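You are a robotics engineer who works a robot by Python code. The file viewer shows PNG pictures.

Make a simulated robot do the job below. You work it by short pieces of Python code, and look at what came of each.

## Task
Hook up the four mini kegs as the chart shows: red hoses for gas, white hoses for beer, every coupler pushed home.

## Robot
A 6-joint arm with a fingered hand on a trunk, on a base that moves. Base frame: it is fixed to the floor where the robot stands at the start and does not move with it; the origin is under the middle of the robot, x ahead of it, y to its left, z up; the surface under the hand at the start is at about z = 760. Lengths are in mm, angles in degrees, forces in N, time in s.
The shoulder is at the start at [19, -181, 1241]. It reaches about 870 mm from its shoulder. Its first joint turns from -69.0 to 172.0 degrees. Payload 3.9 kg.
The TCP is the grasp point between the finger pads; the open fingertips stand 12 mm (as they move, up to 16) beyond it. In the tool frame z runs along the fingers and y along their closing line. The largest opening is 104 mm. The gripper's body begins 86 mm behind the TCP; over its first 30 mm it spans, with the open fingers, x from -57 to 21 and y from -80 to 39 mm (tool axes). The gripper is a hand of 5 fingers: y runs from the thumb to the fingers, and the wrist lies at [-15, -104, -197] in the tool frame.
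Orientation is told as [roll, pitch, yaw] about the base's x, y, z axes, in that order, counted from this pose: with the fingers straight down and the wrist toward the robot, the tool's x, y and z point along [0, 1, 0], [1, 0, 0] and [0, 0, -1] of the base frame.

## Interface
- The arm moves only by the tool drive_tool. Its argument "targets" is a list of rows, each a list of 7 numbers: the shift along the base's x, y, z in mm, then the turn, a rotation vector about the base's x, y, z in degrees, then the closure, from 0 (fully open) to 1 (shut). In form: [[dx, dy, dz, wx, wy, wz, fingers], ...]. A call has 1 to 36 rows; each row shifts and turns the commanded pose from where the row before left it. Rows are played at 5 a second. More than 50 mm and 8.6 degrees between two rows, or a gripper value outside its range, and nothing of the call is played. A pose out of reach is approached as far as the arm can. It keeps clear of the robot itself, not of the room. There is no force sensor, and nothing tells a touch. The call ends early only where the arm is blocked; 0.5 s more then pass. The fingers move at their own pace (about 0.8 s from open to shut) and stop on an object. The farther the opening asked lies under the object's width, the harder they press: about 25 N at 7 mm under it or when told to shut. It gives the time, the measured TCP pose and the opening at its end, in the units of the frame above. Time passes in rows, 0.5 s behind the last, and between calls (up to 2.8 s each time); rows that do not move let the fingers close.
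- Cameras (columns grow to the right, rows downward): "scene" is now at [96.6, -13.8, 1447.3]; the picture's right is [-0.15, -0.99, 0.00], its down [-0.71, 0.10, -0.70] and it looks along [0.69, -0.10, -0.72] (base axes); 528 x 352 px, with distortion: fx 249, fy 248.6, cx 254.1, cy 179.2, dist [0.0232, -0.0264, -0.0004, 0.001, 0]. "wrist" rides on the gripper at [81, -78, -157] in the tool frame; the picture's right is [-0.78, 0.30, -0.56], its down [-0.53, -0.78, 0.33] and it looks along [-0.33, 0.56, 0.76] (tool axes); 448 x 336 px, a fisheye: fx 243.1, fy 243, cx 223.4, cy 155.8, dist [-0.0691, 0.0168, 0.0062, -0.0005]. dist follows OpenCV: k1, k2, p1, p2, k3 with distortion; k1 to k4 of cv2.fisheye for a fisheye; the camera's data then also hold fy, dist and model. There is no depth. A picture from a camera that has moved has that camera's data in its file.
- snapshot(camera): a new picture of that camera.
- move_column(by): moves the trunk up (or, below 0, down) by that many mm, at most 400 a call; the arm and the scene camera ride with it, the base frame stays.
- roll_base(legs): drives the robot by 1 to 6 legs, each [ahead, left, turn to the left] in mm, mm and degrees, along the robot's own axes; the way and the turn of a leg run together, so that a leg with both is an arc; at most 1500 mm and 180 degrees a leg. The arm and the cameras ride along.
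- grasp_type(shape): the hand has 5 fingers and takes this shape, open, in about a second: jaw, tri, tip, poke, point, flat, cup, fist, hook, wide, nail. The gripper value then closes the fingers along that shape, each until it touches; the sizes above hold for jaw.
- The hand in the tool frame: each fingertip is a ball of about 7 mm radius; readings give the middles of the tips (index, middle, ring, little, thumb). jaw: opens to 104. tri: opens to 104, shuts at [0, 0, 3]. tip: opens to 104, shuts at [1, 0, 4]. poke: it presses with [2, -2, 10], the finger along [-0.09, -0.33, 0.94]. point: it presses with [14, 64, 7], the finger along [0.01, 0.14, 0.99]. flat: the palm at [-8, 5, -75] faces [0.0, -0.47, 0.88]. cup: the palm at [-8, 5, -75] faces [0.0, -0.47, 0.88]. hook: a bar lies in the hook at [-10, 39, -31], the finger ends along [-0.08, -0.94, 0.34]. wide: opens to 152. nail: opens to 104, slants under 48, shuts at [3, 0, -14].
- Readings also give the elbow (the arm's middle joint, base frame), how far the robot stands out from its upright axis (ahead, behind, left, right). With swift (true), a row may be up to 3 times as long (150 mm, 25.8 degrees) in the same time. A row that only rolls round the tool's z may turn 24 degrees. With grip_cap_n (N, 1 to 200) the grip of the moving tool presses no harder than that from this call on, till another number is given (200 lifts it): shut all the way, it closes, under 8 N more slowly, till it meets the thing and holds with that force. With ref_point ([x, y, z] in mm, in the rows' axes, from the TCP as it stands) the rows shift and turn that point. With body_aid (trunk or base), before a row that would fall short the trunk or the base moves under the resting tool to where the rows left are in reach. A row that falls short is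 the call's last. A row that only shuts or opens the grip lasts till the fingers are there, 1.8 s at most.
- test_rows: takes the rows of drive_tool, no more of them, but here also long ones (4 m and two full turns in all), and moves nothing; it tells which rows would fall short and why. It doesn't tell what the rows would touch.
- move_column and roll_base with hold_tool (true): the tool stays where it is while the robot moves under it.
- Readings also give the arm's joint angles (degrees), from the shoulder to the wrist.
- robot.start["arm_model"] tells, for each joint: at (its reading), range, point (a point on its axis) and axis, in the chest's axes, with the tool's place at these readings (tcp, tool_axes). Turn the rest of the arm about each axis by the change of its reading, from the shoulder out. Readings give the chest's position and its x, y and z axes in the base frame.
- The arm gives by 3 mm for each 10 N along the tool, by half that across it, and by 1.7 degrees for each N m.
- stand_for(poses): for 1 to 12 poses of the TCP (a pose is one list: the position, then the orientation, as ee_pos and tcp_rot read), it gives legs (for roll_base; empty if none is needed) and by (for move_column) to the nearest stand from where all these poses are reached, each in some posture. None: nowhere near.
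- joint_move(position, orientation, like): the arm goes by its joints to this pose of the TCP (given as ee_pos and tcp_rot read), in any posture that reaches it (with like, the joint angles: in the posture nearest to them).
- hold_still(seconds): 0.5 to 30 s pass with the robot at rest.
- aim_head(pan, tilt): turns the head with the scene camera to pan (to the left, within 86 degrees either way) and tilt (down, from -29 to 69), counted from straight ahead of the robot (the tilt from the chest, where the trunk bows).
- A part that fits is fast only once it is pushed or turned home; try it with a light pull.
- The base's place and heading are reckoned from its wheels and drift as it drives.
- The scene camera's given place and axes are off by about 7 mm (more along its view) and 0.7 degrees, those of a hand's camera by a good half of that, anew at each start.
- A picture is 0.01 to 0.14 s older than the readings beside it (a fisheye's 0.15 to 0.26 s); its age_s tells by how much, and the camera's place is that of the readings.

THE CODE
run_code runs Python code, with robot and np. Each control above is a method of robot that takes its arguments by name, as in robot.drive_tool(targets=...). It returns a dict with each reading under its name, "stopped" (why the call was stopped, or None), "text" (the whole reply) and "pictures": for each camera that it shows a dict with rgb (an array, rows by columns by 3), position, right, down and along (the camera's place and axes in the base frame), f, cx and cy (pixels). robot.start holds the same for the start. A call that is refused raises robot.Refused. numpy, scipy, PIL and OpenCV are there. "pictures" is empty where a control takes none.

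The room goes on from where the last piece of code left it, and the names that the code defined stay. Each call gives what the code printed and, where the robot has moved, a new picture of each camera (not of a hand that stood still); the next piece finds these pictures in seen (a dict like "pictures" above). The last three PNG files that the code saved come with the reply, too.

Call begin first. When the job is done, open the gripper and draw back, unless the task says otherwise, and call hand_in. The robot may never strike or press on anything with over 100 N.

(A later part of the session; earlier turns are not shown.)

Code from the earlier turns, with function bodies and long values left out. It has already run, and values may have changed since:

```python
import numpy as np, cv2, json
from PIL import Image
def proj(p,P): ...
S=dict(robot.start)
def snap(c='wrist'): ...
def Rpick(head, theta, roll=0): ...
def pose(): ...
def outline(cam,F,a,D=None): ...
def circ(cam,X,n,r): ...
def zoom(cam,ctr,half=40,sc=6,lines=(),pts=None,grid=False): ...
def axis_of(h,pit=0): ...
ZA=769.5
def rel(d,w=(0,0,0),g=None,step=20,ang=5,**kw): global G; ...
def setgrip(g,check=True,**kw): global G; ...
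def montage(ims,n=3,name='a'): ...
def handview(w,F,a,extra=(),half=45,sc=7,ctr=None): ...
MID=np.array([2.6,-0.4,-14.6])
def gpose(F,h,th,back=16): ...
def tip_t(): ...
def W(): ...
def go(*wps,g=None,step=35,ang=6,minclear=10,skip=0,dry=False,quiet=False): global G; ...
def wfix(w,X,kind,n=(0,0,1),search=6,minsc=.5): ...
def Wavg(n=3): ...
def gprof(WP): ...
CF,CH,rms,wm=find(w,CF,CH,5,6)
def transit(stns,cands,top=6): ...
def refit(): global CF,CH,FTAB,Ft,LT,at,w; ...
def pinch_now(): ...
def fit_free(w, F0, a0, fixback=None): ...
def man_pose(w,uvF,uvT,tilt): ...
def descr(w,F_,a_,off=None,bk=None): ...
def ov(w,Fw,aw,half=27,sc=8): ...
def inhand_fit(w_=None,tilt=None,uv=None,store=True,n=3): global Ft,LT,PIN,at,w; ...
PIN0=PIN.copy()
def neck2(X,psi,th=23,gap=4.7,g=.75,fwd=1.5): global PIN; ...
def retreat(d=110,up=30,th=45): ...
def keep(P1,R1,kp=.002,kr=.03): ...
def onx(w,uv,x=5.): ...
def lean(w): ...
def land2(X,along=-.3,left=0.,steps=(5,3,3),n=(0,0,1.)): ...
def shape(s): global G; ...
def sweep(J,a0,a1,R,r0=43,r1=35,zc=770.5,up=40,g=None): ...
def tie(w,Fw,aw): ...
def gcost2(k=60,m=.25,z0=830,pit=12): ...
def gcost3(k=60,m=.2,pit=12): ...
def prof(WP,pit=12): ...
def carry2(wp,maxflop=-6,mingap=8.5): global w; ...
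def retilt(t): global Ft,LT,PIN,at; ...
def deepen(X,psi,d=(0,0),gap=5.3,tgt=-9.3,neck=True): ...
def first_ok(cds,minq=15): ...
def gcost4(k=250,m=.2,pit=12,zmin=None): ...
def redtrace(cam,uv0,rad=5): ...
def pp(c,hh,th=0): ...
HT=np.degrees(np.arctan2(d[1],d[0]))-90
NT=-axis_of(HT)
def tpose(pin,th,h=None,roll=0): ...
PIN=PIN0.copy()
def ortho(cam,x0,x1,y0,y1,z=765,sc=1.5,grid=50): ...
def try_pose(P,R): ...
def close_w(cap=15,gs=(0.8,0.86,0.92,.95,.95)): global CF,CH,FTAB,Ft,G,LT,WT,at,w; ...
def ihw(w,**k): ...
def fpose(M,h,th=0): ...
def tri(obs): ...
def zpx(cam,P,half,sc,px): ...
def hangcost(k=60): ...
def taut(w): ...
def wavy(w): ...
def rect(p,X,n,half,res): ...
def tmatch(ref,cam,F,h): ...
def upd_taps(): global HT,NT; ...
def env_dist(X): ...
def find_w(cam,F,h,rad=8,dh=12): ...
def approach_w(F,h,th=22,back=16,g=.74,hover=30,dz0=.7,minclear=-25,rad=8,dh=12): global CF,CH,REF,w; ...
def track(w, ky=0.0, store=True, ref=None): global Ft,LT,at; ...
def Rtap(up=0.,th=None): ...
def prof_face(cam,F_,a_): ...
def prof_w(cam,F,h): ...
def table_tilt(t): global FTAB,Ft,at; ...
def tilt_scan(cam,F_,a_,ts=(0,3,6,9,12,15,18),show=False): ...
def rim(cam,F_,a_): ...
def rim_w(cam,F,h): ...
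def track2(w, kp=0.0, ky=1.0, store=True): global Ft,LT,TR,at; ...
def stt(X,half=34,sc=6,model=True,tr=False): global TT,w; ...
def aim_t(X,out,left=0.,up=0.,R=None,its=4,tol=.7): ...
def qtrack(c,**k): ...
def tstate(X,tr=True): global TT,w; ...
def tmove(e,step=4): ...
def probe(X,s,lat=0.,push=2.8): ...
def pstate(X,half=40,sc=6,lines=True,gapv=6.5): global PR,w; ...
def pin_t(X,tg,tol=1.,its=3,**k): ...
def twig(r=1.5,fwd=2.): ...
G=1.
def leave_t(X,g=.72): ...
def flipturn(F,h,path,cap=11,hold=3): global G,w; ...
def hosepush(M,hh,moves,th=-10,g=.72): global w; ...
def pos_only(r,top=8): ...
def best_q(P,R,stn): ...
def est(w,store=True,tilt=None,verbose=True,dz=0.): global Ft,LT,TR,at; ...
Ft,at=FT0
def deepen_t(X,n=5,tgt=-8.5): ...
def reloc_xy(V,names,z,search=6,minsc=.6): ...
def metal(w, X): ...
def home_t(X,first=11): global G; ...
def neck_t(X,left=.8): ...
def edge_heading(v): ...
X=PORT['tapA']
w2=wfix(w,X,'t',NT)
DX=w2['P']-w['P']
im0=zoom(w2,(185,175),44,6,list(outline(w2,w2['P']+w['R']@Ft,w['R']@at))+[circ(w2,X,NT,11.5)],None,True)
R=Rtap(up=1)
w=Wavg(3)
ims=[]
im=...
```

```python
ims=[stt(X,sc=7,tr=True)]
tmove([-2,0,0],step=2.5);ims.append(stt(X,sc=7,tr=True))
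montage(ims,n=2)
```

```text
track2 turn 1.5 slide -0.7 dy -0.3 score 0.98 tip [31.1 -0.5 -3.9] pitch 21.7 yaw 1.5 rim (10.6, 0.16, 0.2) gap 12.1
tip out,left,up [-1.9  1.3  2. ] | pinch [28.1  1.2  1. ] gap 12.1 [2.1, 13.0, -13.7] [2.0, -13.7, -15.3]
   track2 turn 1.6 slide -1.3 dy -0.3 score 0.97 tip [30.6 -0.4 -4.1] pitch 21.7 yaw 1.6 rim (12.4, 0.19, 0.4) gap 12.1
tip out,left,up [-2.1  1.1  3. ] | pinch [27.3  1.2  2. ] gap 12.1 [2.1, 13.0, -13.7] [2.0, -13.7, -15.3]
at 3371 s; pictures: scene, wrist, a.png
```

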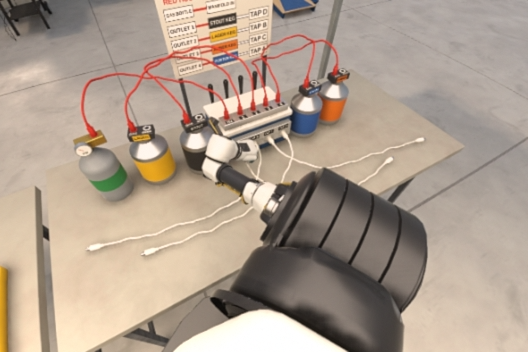

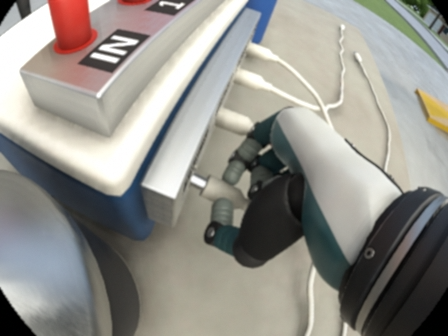

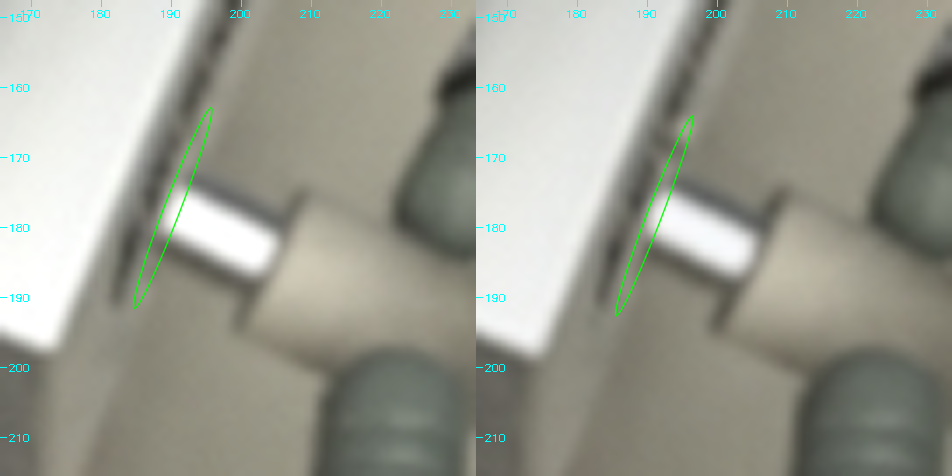

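```python
tmove([6,0,0]);
ims=[stt(X,sc=5,half=30,tr=True)]
for s in (4.6,):
    ok,im=probe(X,s,push=3.2);ims.append(im)
    if ok: break
montage(ims,n=2)
```

```text
track2 turn 1.2 slide -0.4 dy -0.4 score 0.98 tip [31.4 -0.7 -3.7] pitch 21.7 yaw 1.2 rim (7.8, 0.15, 0.2) gap 12.0
tip out,left,up [1.1 1.5 2.4] | pinch [31.5  1.2  1.5] gap 12.0 [2.1, 13.0, -13.7] [2.0, -13.7, -15.3]
probe s=4.6 from [1.4 2.7 3.4] 0.14 to [-1.5  2.   3.7] 0.08 score 0.98 gap 12.0 IN?
at 3379 s; pictures: scene, wrist, a.png
```

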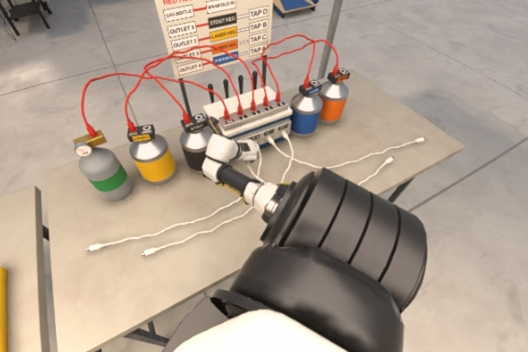

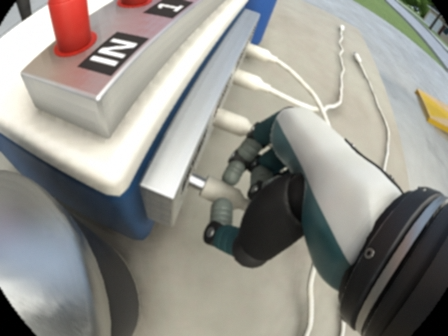

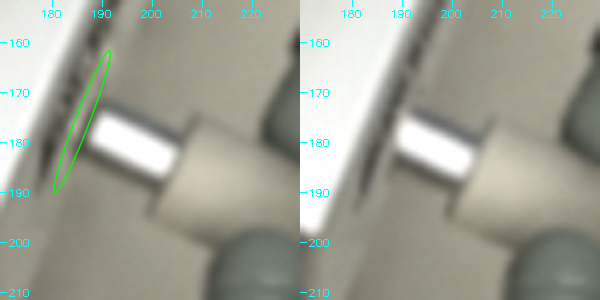

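```python
ims=[stt(X,sc=7,tr=True)]
tmove([-2,0,0],step=2.5);ims.append(stt(X,sc=7,tr=True))
montage(ims,n=2)
```

```text
track2 turn 0.4 slide -0.4 dy -0.4 score 0.98 tip [31.4 -1.1 -3.7] pitch 21.7 yaw 0.3 rim (9.1, 0.08, 0.6) gap 12.0
tip out,left,up [-1.5  2.   3.7] | pinch [28.9  1.3  2.8] gap 12.0 [2.1, 13.0, -13.7] [2.0, -13.7, -15.3]
   track2 turn -0.4 slide -0.9 dy -0.3 score 0.97 tip [31.  -1.5 -3.9] pitch 21.7 yaw -0.5 rim (8.4, 0.11, 1.1) gap 12.0
tip out,left,up [-2.   2.3  4.1] | pinch [27.8  1.3  3.1] gap 12.0 [2.1, 13.0, -13.7] [2.0, -13.7, -15.3]
at 3381 s; pictures: scene, wrist, a.png
```

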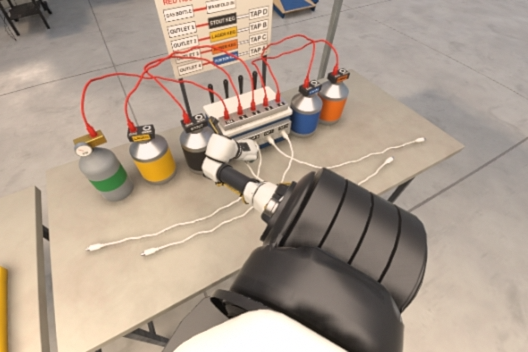

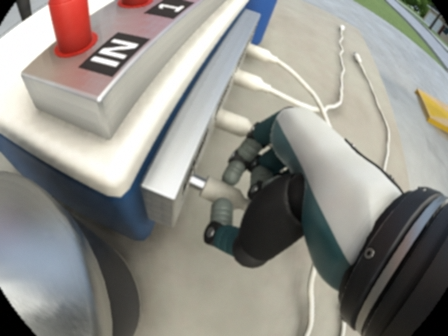

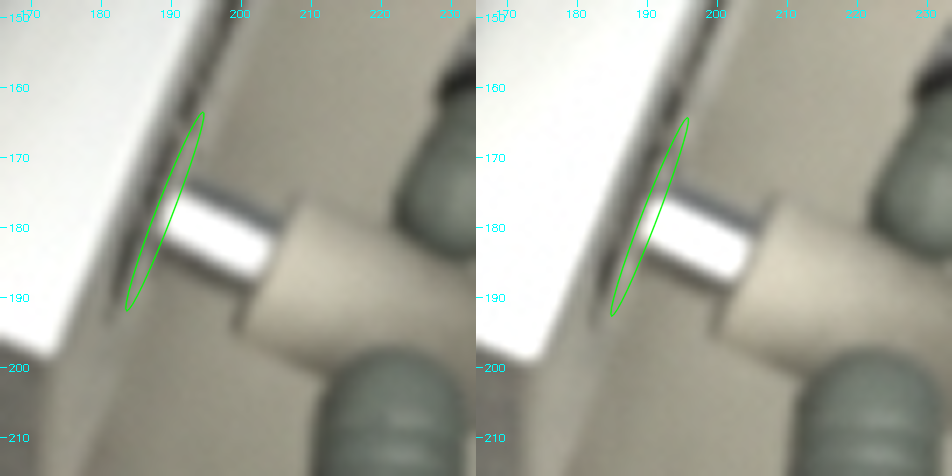

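```python
tmove([0.5,-.8,-1.5],step=2.5);ims=[stt(X,sc=6,tr=True)]
twig(1.3,1.5);ims.append(stt(X,sc=6,tr=True))
montage(ims,n=2)
```

```text
track2 turn -0.3 slide -1.0 dy -0.4 score 0.97 tip [30.9 -1.4 -3.9] pitch 21.7 yaw -0.3 rim (9.4, 0.14, 1.1) gap 12.0
tip out,left,up [-2.   1.1  3.3] | pinch [27.7  0.1  2.3] gap 12.0 [2.1, 13.0, -13.7] [2.0, -13.7, -15.3]
   track2 turn -0.4 slide -1.4 dy -0.4 score 0.96 tip [30.4 -1.6 -4.1] pitch 21.7 yaw -0.5 rim (14.2, 0.18, 1.3) gap 12.0
tip out,left,up [-2.2  1.8  3.5] | pinch [27.2  0.7  2.6] gap 12.0 [3.1, 12.9, -13.5] [2.0, -13.7, -15.3]
at 3384 s; pictures: scene, wrist, a.png
```

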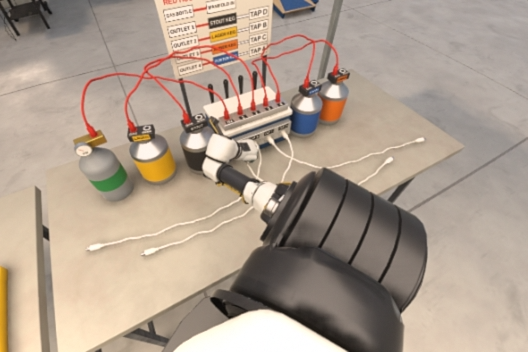

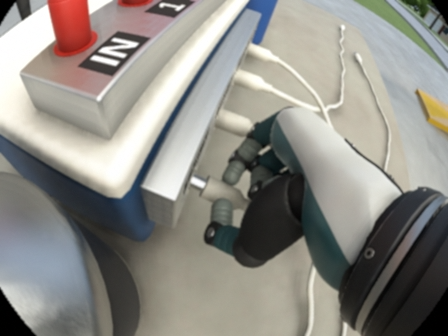

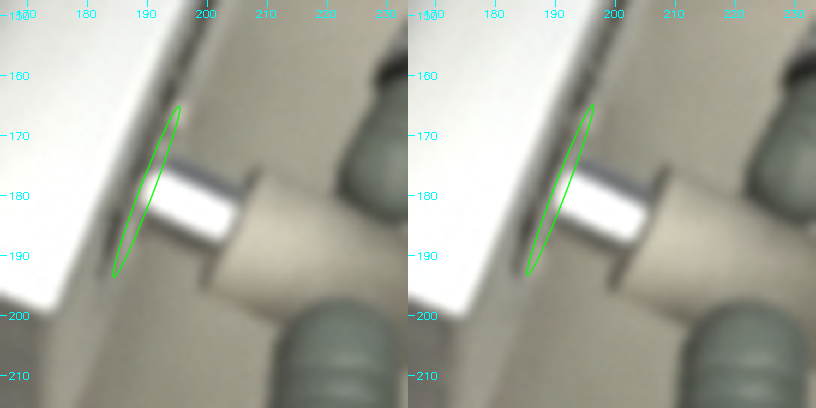

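```python
tmove([1.5,0,0],step=2.5);ims=[stt(X,sc=6,tr=True)]
tmove([0,-.5,-2.0],step=2.5);ims.append(stt(X,sc=6,tr=True))
tmove([-1,0,-1.5],step=2.5);ims.append(stt(X,sc=6,tr=True))
montage(ims,n=3)
```

```text
track2 turn -0.3 slide -1.0 dy -0.4 score 0.96 tip [30.9 -1.5 -3.9] pitch 21.7 yaw -0.3 rim (10.7, 0.14, 1.1) gap 12.2
tip out,left,up [-2.2  2.   2.9] | pinch [27.6  0.9  1.9] gap 12.2 [3.1, 11.8, -15.5] [2.6, -13.5, -15.3]
   track2 turn 0.4 slide -1.1 dy -0.4 score 0.95 tip [30.8 -1.1 -4. ] pitch 21.7 yaw 0.4 rim (11.6, 0.19, 0.8) gap 12.8
tip out,left,up [-2.6  0.8  2.5] | pinch [27.1  0.1  1.4] gap 12.8 [3.1, 11.8, -15.5] [2.6, -13.5, -15.3]
   track2 turn 1.7 slide -1.2 dy -0.4 score 0.95 tip [30.6 -0.5 -4. ] pitch 21.7 yaw 1.7 rim (15.1, 0.27, 0.3) gap 12.7
tip out,left,up [-3.   0.6  0.6] | pinch [26.5  0.6 -0.4] gap 12.7 [3.1, 11.8, -15.5] [2.6, -13.5, -15.3]
at 3387 s; pictures: scene, wrist, a.png
```

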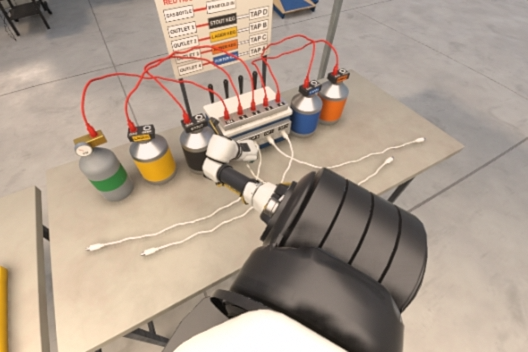

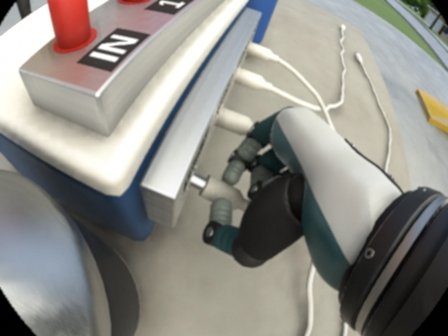

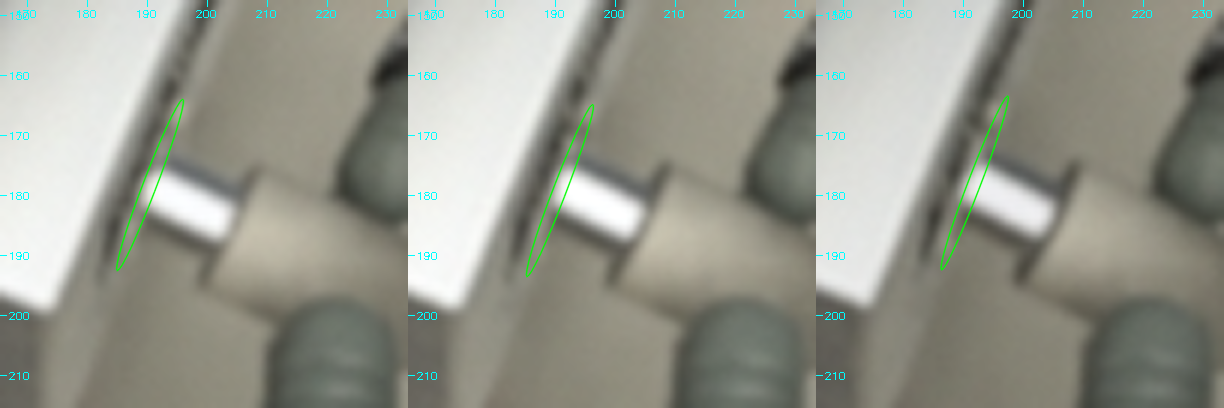

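```python
ims=[]
tmove([-1,-.3,-1.5],step=2.5);ims.append(stt(X,sc=6,tr=True))
tmove([-2,0,0],step=2.5);ims.append(stt(X,sc=6,tr=True))
montage(ims,n=2)
```

```text
track2 turn 2.2 slide -1.8 dy -0.4 score 0.94 tip [30.1 -0.2 -4.2] pitch 21.7 yaw 2.3 rim (15.5, 0.35, 0.3) gap 12.9
tip out,left,up [-2.1 -1.   0.1] | pinch [26.8 -0.7 -0.9] gap 12.9 [3.1, 11.8, -15.5] [2.6, -13.5, -15.3]
   track2 turn 1.9 slide -2.2 dy -0.2 score 0.92 tip [29.7 -0.1 -4.4] pitch 21.7 yaw 2.0 rim (17.3, 0.42, 0.5) gap 13.0
tip out,left,up [-2.4 -0.9 -1.2] | pinch [26.1 -0.6 -2.1] gap 13.0 [3.1, 13.5, -14.6] [2.1, -14.6, -14.8]
at 3389 s; pictures: scene, wrist, a.png
```

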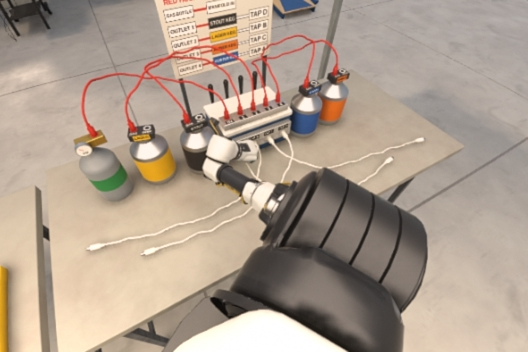

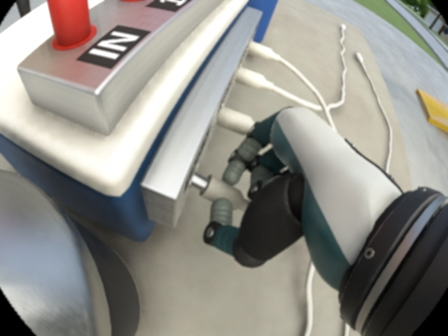

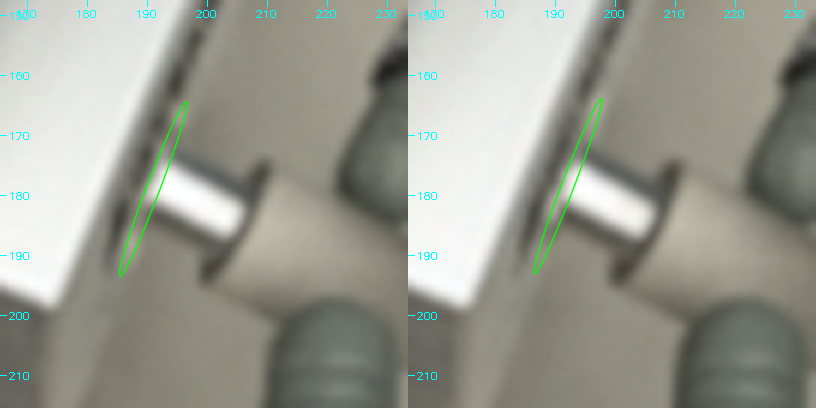

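```python
tmove([4,0,1],step=2.5);tmove([10,0,2],step=4)
w=Wavg(4);print(Ft,at);est(w);TR=(w,Ft.copy(),at.copy())
ims=[stt(X,sc=10,half=40)]
montage(ims,n=1)
```

```text
[16.22556348 -0.62225063 -9.76467071] [0.92883369 0.03298334 0.36902584]
   est score 0.96 gap 0.30 tilt 7.3 tip [34.3 -2.4 -6.8] pitch 14.7 yaw -2.0 axis y at pinch -1.3
tip out,left,up [5.6 1.1 5.1] | pinch [37.4 -0.8  0.2] gap 12.1 [2.8, 12.4, -14.3] [3.4, -13.4, -15.0]
at 3393 s; pictures: scene, wrist, a.png
```

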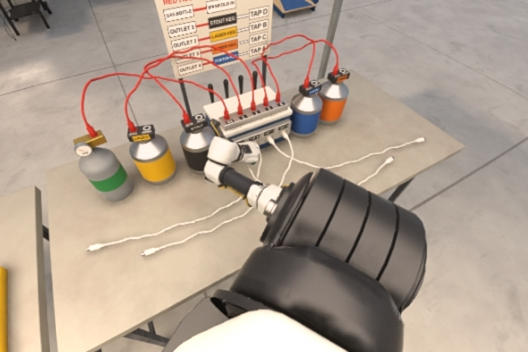

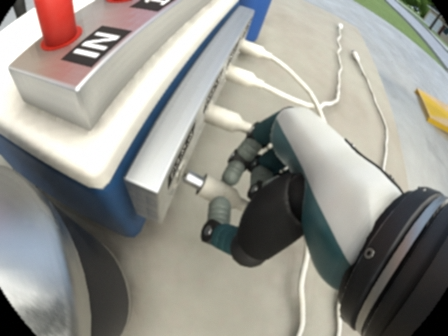

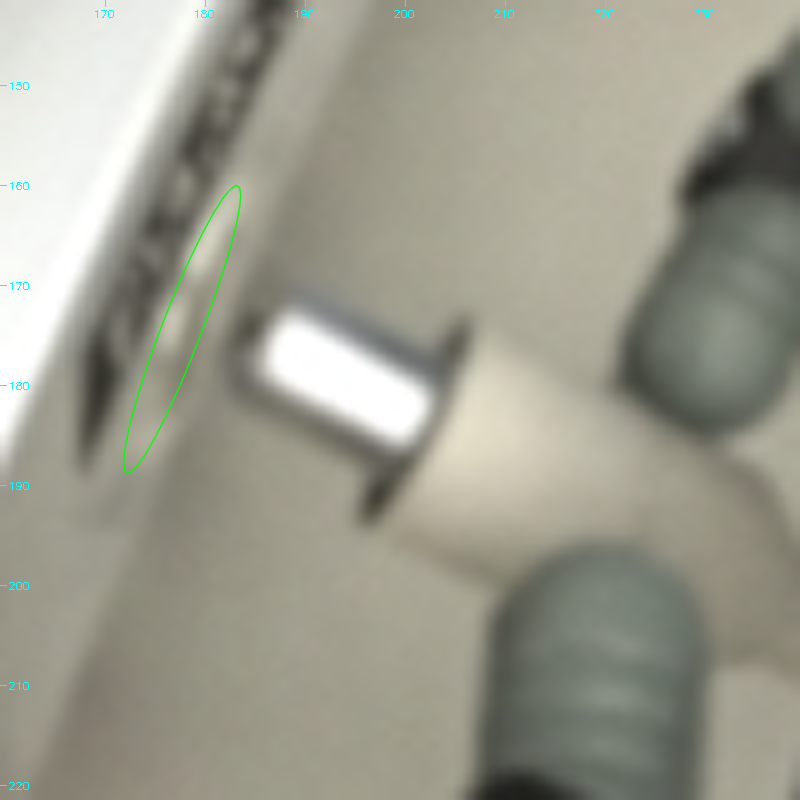

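```python
est(w,dz=3.3)
R=Rtap(up=0); go((X-DX+NT*8-R@tip_t(),R),step=5,ang=3,minclear=0); w=Wavg(3); est(w,dz=3.3); TR=(w,Ft.copy(),at.copy())
ims=[stt(X,half=30,sc=5)]
ok,im=probe(X,0,push=3.6);ims.append(im)
montage(ims,n=2)
```

```text
est score 0.95 gap 0.31 tilt 7.7 tip [33.1 -0.9 -3.9] pitch 14.4 yaw -2.1 axis y at pinch 0.2
go 3 {'ok': True, 'margin': 35, 'clear': (3, 'stout', 13), 'dq': 3, 'q': [15, 31, 0, 57, -10, -80, 122]}
   est score 0.96 gap 0.34 tilt 8.8 tip [32.3 -2.8 -3.8] pitch 14.9 yaw -5.6 axis y at pinch 0.0
tip out,left,up [8.9 1.3 0.2] | pinch [39.9  0.1  3.5] gap 11.7 [2.8, 12.4, -14.3] [2.6, -13.8, -15.8]
probe s=0.0 from [ 2.1 -0.4  0.2] 0.32 to [ 2.2  0.5 -0.5] 0.38 score 0.93 gap 12.2
at 3402 s; pictures: scene, wrist, a.png
```

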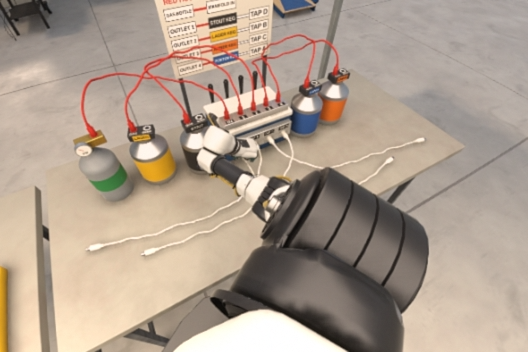

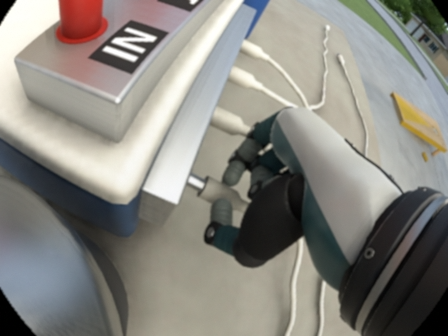

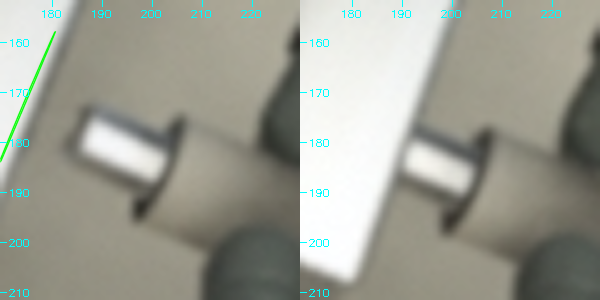

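```python
tmove([12,0,0]);
w=Wavg(3);est(w,dz=3.3)
c=snap('scene');montage([zoom(c,(205,145),50,8)],n=1)
```

```text
   est score 0.94 gap 0.36 tilt 9.5 tip [32.4 -2.3 -4.6] pitch 13.5 yaw -4.2 axis y at pinch -0.1
at 3403 s; pictures: scene, wrist, a.png
```

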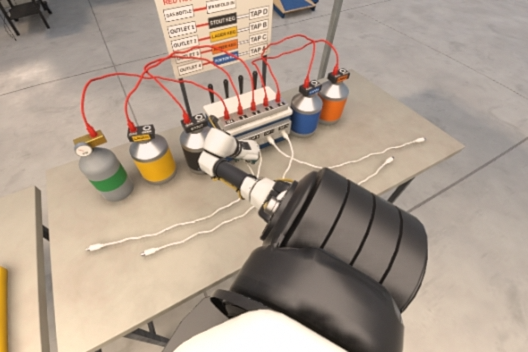

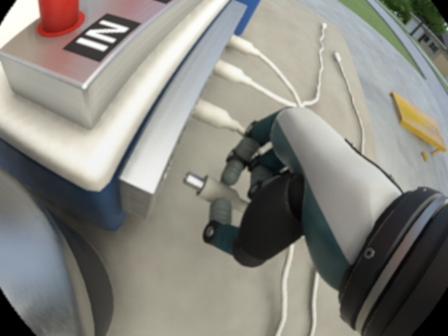

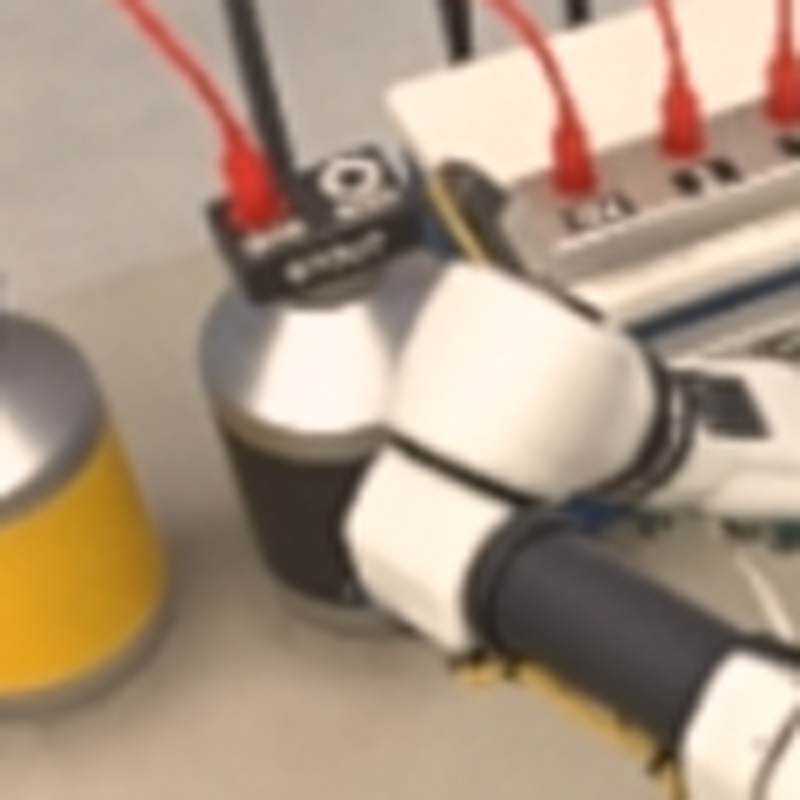

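```python
P,R=pose();print(P+R@PIN0, MID, PIN, PIN0)
for x in (720,700,680,660):
  for y in (-215,-235):
    for th in (14,21):
        Pg,Rg=gpose(np.array([x,y,ZA]),6,th,16);print(x,y,th,try_pose(Pg,Rg)[0])
c=snap('scene');montage([ortho(c,450,850,-500,100,765,1.6)],n=1)
```

```text
[ 753.24793206 -211.54242895  846.21022819] [  2.6  -0.4 -14.6] [  3.1  -0.4 -14.7] [  3.1  -0.4 -14.7]
720 -215 14 35.28190819790093
720 -215 21 38.09906132849736
720 -235 14 35.396697489277024
720 -235 21 38.17814326787679
700 -215 14 41.59273978986999
700 -215 21 40.046024651903224
700 -235 14 41.75395209146154
700 -235 21 39.83060332336751
680 -215 14 43.8938370221629
680 -215 21 38.76436323035446
680 -235 14 45.310474555365104
680 -235 21 38.33725820900594
660 -215 14 42.167800696823804
660 -215 21 37.47692392050587
660 -235 14 43.61959709479636
660 -235 21 36.846366801068086
at 3403 s; pictures: a.png
```

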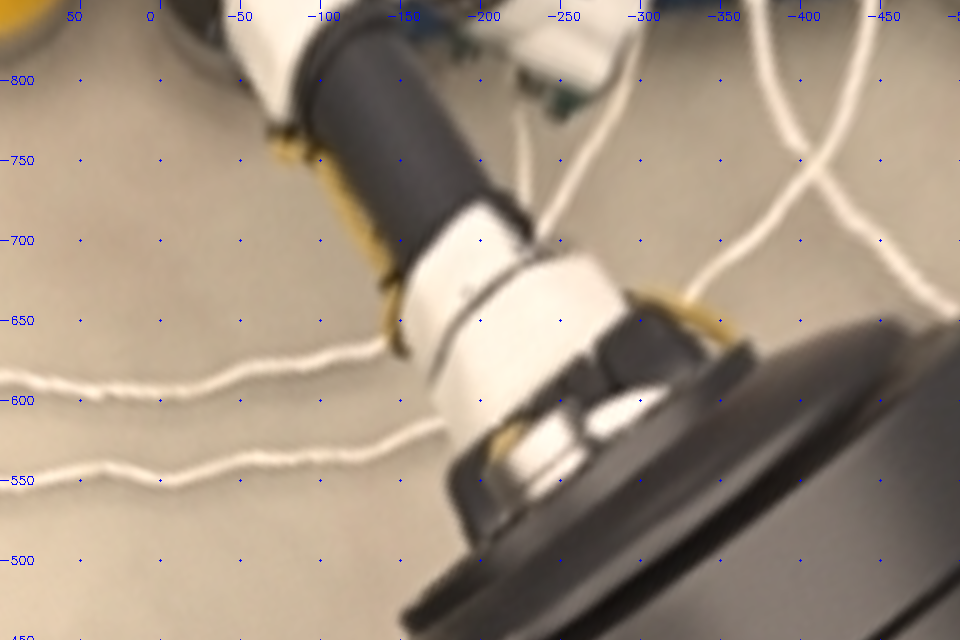

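```python
for x,y,h in ((730,-200,6),(715,-195,6),(700,-180,10),(700,-170,20),(680,-160,25),(730,-215,3)):
    for th in (14,20):
        Pg,Rg=gpose(np.array([x,y,ZA]),h,th,16);print(x,y,h,th,try_pose(Pg,Rg))
```

```text
730 -200 6 14 (np.float64(31.443769777022744), array([ 10.47056599,  25.02595695,   0.        ,  51.44376978,
       -14.78211943, -70.89105871, 127.83633578]))
730 -200 6 20 (np.float64(34.36239431278904), array([  6.96287634,  24.66764874,   0.        ,  54.36239431,
       -18.07883183, -67.41374732, 134.1571251 ]))
715 -195 6 14 (np.float64(36.52166298585504), array([  7.27079353,  24.42626809,   0.        ,  56.52166299,
       -14.74874683, -73.3564567 , 128.71297475]))
715 -195 6 20 (np.float64(38.94188395029833), array([  4.0255821 ,  23.98891706,   0.        ,  58.94188395,
       -18.26386664, -69.65334528, 134.93232599]))
700 -180 10 14 (np.float64(42.556964766625406), array([  3.40797632,  23.25915316,   0.        ,  62.55696477,
       -16.01669789, -73.84494674, 127.06608096]))
700 -180 10 20 (np.float64(43.75285415938362), array([  0.35843074,  22.84467051,   0.        ,  64.45706135,
       -19.59206848, -69.70248099, 133.24714584]))
700 -170 20 14 (np.float64(46.26903915364839), array([-1.04313471e-01,  2.38426226e+01,  0.00000000e+00,  6.62690392e+01,
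       -1.64827128e+01, -6.84077543e+01,  1.20618904e+02]))
700 -170 20 20 (np.float64(47.78070081598163), array([ -3.1628799 ,  23.71618375,   0.        ,  67.78070082,
       -19.71980742, -63.57188461, 127.09428074]))
680 -160 25 14 (np.float64(51.19232874554932), array([ -4.88568974,  23.19232875,   0.        ,  72.29089864,
       -17.42167856, -67.42483244, 118.46541297]))
680 -160 25 20 (np.float64(51.15194348738732), array([ -7.80628776,  23.15194349,   0.        ,  73.30464378,
       -20.65849962, -62.13093459, 125.03107073]))
730 -215 3 14 (np.float64(29.83900930580858), array([ 10.95172623,  26.01279429,   0.        ,  49.83900931,
       -13.4298845 , -71.38554634, 129.47664779]))
730 -215 3 20 (np.float64(32.94313009824193), array([  7.37598671,  25.60318507,   0.        ,  52.9431301 ,
       -16.77365393, -68.13323756, 135.83584772]))
at 3403 s; pictures: none, as the robot has not moved
```

```python
Pg,Rg=gpose(np.array([712,-185,ZA]),12,15,16)
P,R=pose();go((P+NT*25,R),(Pg+[0,0,45],Rg),step=12,ang=3,minclear=0)
w=Wavg(2);est(w,dz=3.3)
Fw=w['P']+w['R']@Ft;print(Fw,w['R']@at)
rel([0,0,ZA+2.5-Fw[2]],step=8);w=W();ims=[zoom(w,(215,185),60,4)]
setgrip(.7);rel([0,0,35],step=12);w2=Wavg(2);ims.append(zoom(w2,(215,185),60,4))
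F0=np.r_[(w['P']+w['R']@Ft)[:2],ZA];F,h,sc=find_w(w2,F0,10,8,18)
montage(ims,n=2)
```

```text
go 8 {'ok': True, 'margin': 30, 'clear': (16, 'stout', 13), 'dq': 3, 'q': [0, 28, 0, 73, -12, -79, 124]}
   est score 0.92 gap 0.19 tilt 3.2 tip [32.2  0.8 -2.4] pitch 17.6 yaw 1.8 axis y at pinch -0.1
[ 712.20355503 -186.87484836  809.50322955] [ 0.98237435  0.17971417 -0.05141455]
  find_w [ 712.5 -175.4  769.5] 22.5 0.93 -> [ 713.5 -175.4  769.5] 25.2 0.45 0.79
at 3412 s; pictures: scene, wrist, a.png
```

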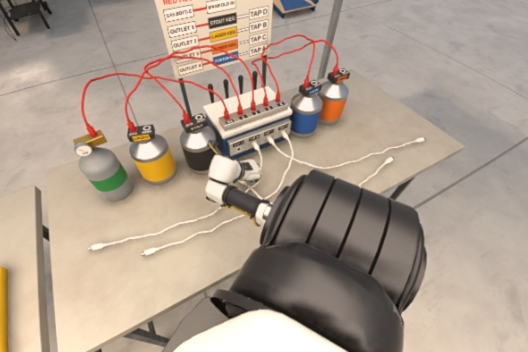

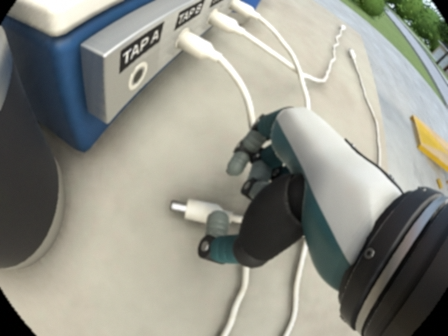

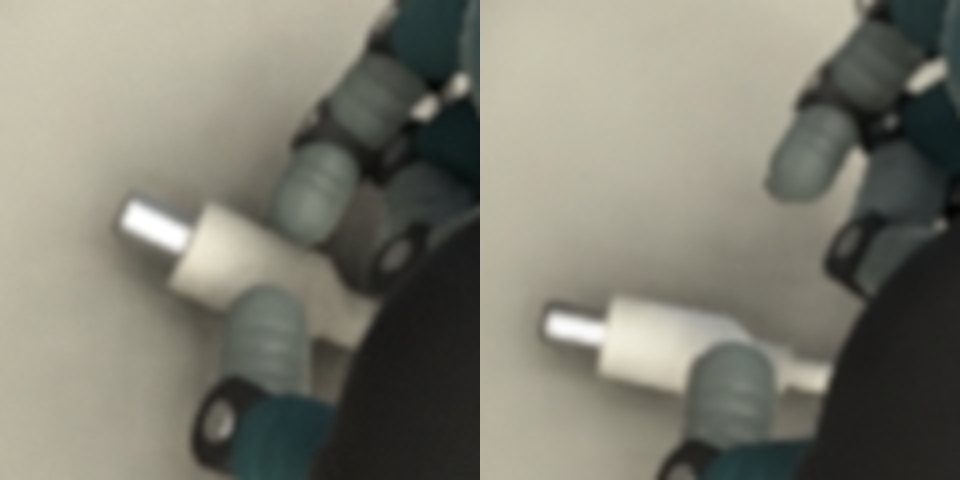

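```python
wA=Wavg(4)
ww=wfix(wA,X,'w',n=NT,search=10)
print('DX',DX,'now',ww['P']-wA['P'])
montage([zoom(wA,proj(wA,X)[0],30,12,[circ(wA,X-DX,NT,11.5),circ(wA,X-DX,NT,5)],None,True)],n=1)
```

```text
   wrist ring [137.6  75.3] 0.76 [ 0.   0.7 -0.5]
DX [ 0.07187364 -0.32648853  0.1639894 ] now [ 0.03059922  0.67947362 -0.51950218]
at 3412 s; pictures: scene, wrist, a.png
```

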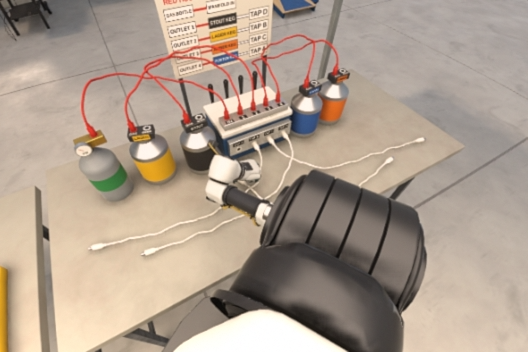

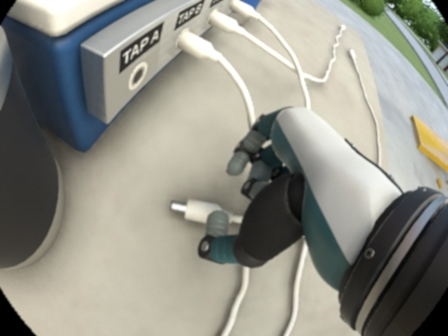

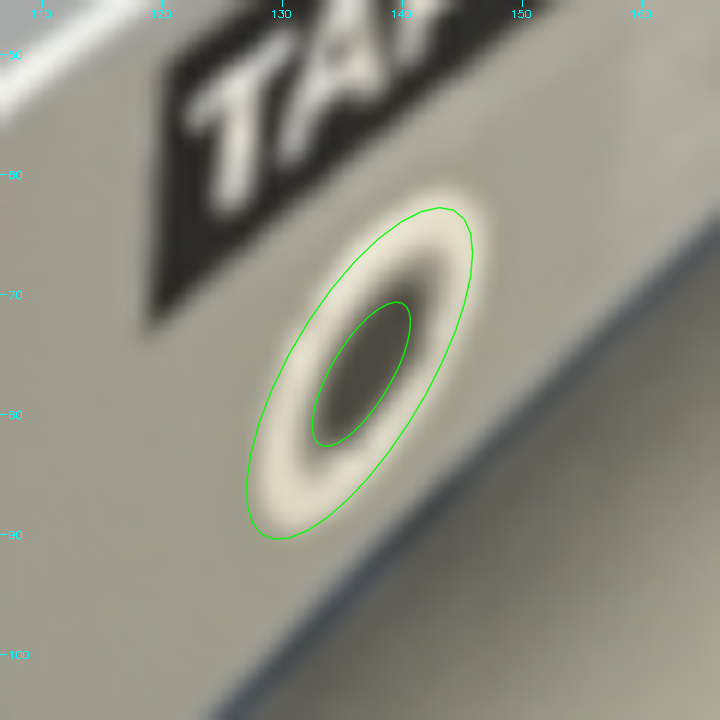

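```python
DXA2=ww['P']-wA['P']
ims,ok=approach_w(F,h,th=20,rad=4,dh=6,minclear=-5);print(ok)
montage(ims,n=3)
```

```text
find_w [ 713.  -174.2  769.5] 24.6 0.93 -> [ 713.7 -174.2  769.5] 27.0 0.42 0.8
  match [ 712.8 -175.2  769.5] 25.8 0.98
  match [ 714.3 -172.6  769.5] 22.0 0.94
  rest [ 1.4  1.6 -0.3]
  rest [ 0.5  1.4 -0.1]
True
at 3419 s; pictures: scene, wrist, a.png
```

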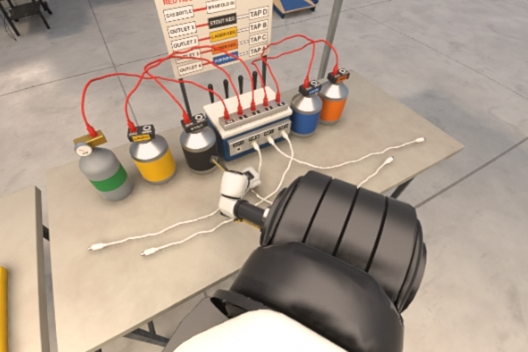

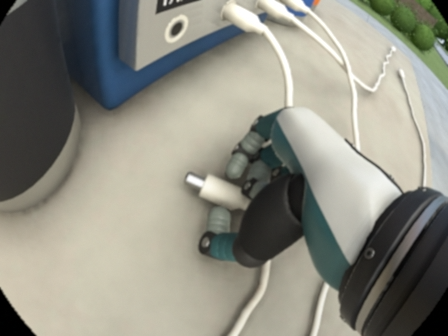

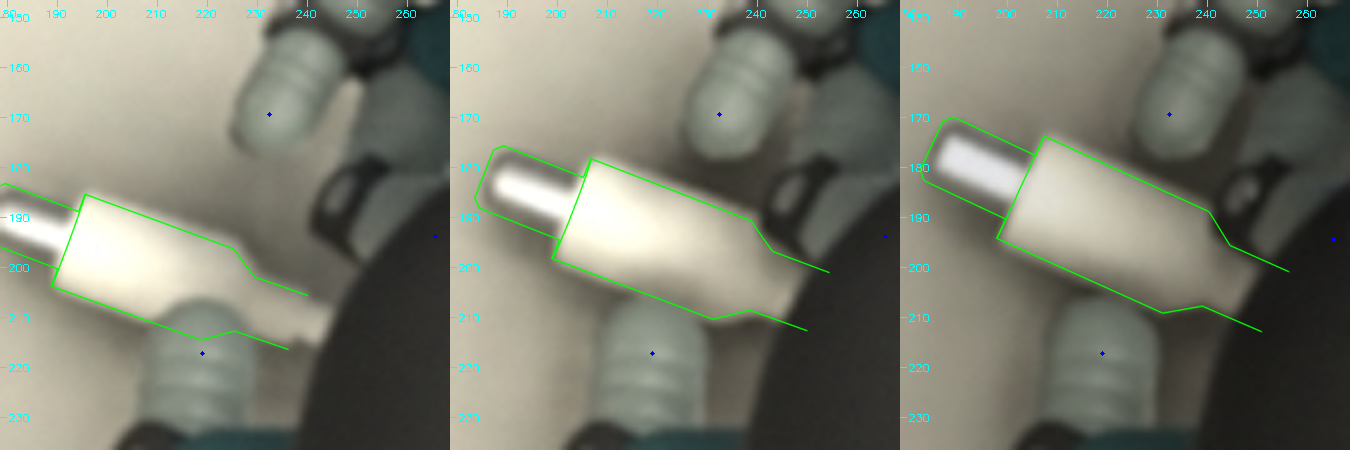

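```python
w=Wavg(2);print(rim(w,w['R'].T@(CF-w['P']),w['R'].T@axis_of(CH)),S['fingertips'])
ims=[handview(w,CF,axis_of(CH),sc=5)]
ims.append(close_w(15));print(rim(w,Ft,at))
rel([0,0,20],step=6);w=Wavg(3);ims.append(handview(w,w['P']+w['R']@Ft,w['R']@at,sc=5));est(w,store=False);print(S['finger_gap'],S['fingertips'])
montage(ims,n=3)
```

```text
(6.2, 0.07, 1.6) [[3.1, 20.0, -14.2], [-8.2, -3.7, -46.6], [-25.4, -7.2, -55.8], [-35.9, -8.8, -62.0], [1.7, -21.2, -15.6]]
  closed [20.1  0.1 -8.5] yaw 2.7 pitch 20.3 0.94 L 32.6 [[3.1, 12.0, -13.7], [3.3, -14.5, -16.8]] 11.8
(4.8, 0.04, 0.2)
   est score 0.79 gap 0.03 tilt -2.7 tip [33.2  1.4 -2.3] pitch 22.8 yaw 4.1 axis y at pinch -0.7
11.4 [[3.1, 12.0, -13.7], [-8.0, -1.8, -58.9], [-26.4, -5.8, -65.1], [-37.7, -5.7, -70.6], [3.3, -14.5, -16.8]]
at 3424 s; pictures: scene, wrist, a.png
```

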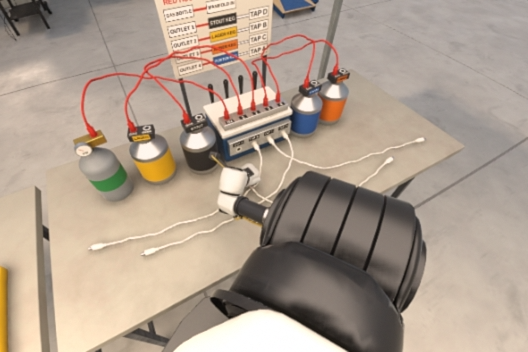

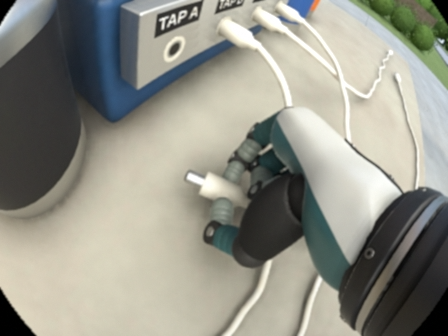

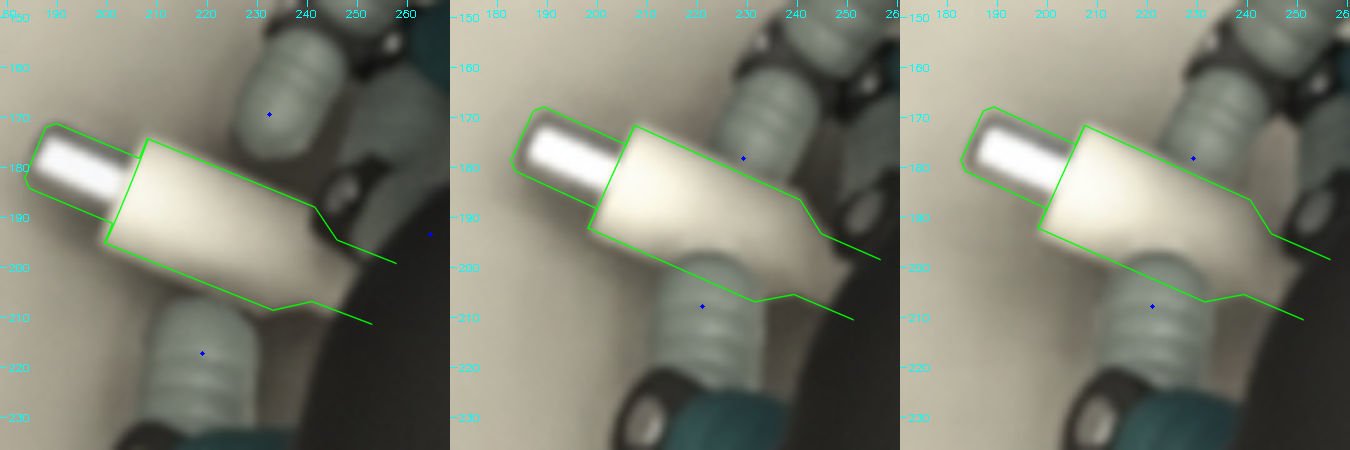

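```python
R=Rtap(up=1.5);P,R1=pose()
go((P+[0,0,35],R1),(X-DX+NT*55-R@tip_t(),R),step=10,ang=3,minclear=0)
ims=[];es=[]
for d in (0,15,12):
    if d: tmove([-d,0,0],step=6)
    wA=Wavg(3);ww=wfix(wA,X,'w',n=NT,search=8);es.append(ww['P']-wA['P'])
    ims.append(zoom(wA,proj(wA,X)[0],25,10,[circ(wA,X-es[-1],NT,11.5)],None,True))
    est(wA,store=False)
print(np.array(es).round(1),S['finger_gap'])
montage(ims,n=3)
```

```text
go 10 {'ok': True, 'margin': 37, 'clear': (24, 'c_tapB', 3), 'dq': 2, 'q': [-4, 33, 0, 77, -10, -78, 132]}
   wrist ring [121.8 145.1] 0.74 [-0.5 -0.4 -0.1]
   est score 0.86 gap 0.09 tilt -0.5 tip [33.3  0.9 -3.4] pitch 21.0 yaw 2.9 axis y at pinch -0.6
   wrist ring [137.5 152.9] 0.67 [-0.1 -0.3  0.1]
   est score 0.86 gap 0.08 tilt -0.8 tip [33.   1.  -3.2] pitch 21.5 yaw 3.0 axis y at pinch -0.6
   wrist ring [151.6 159.7] 0.61 [ 0.1  0.6 -0.3]
   est score 0.91 gap 0.10 tilt -0.1 tip [33.1  0.8 -3.6] pitch 20.8 yaw 2.7 axis y at pinch -0.6
[[-0.5 -0.4 -0.1]
 [-0.1 -0.3  0.1]
 [ 0.1  0.6 -0.3]] 11.3
at 3429 s; pictures: scene, wrist, a.png
```

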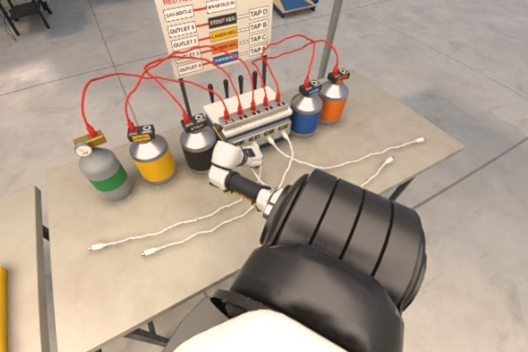

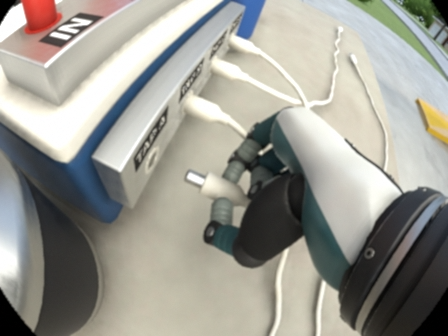

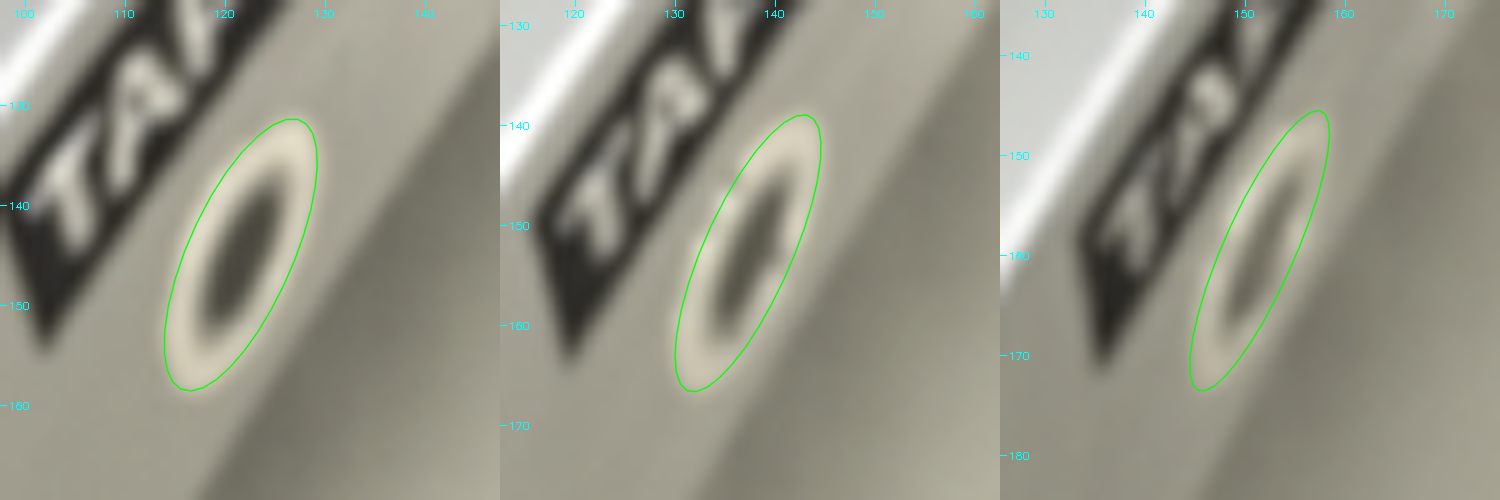

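```python
DX=np.array([-.1,.15,-.15]);est(wA)
R=Rtap(up=1); go((X-DX+NT*9-R@tip_t(),R),step=6,ang=3,minclear=0); w=Wavg(3); est(w); TR=(w,Ft.copy(),at.copy())
ims=[stt(X,half=30,sc=5)]
ok,im=probe(X,.5,lat=-.3,push=3.2);ims.append(im)
if ok:
    tmove([-2,0,0],step=2.5);ims.append(stt(X,half=30,sc=5,tr=True))
montage(ims,n=3)
```

```text
est score 0.91 gap 0.10 tilt -0.1 tip [33.1  0.8 -3.6] pitch 20.8 yaw 2.7 axis y at pinch -0.6
go 4 {'ok': True, 'margin': 40, 'clear': (15, 'c_tapB', 3), 'dq': 2, 'q': [7, 31, 0, 64, -12, -73, 127]}
   est score 0.92 gap 0.09 tilt -0.5 tip [32.9  0.8 -3.3] pitch 21.3 yaw 2.6 axis y at pinch -0.5
tip out,left,up [ 8.8  0.5 -0.8] | pinch [40.7  0.3 -1.4] gap 11.3 [3.1, 12.0, -13.7] [3.3, -14.5, -16.8]
probe s=0.5 from [ 2.7 -0.1  0.6] 0.1 to [-2.7  0.5  1. ] 0.08 score 0.97 gap 11.3 IN?
   track2 turn -1.7 slide -1.9 dy 0.0 score 0.94 tip [31.2 -0.1 -4. ] pitch 21.3 yaw 0.7 rim (9.1, 0.08, 0.9) gap 11.3
tip out,left,up [-1.9 -0.1  0.6] | pinch [28.2 -1.2 -0.1] gap 11.3 [3.1, 12.0, -13.7] [2.3, -13.8, -15.9]
at 3439 s; pictures: scene, wrist, a.png
```

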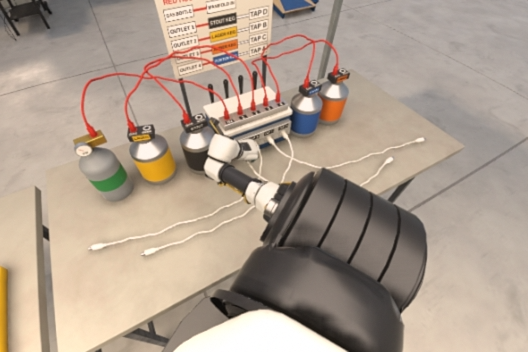

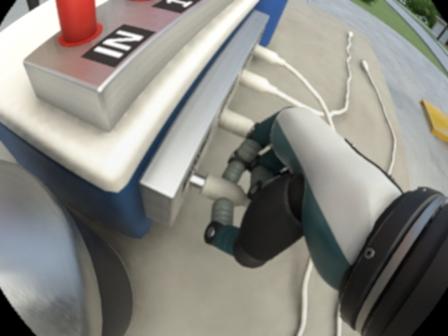

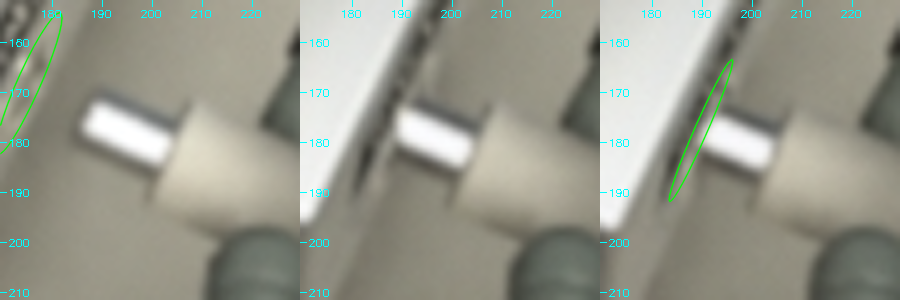

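```python
Ft,at=TR[1].copy(),TR[2].copy()
ims=deepen_t(X,n=2)
montage(ims,n=2)
```

```text
tip out,left,up [-7.6  0.4 -0.2] | pinch [24.3  0.1 -0.9] gap 11.3 [3.1, 12.0, -13.7] [2.6, -14.6, -15.9]
tip out,left,up [-8.3 -0.3 -0. ] | pinch [23.6 -0.5 -0.8] gap 11.4 [3.1, 12.0, -13.7] [2.3, -13.8, -16.7]
at 3441 s; pictures: scene, wrist, a.png
```

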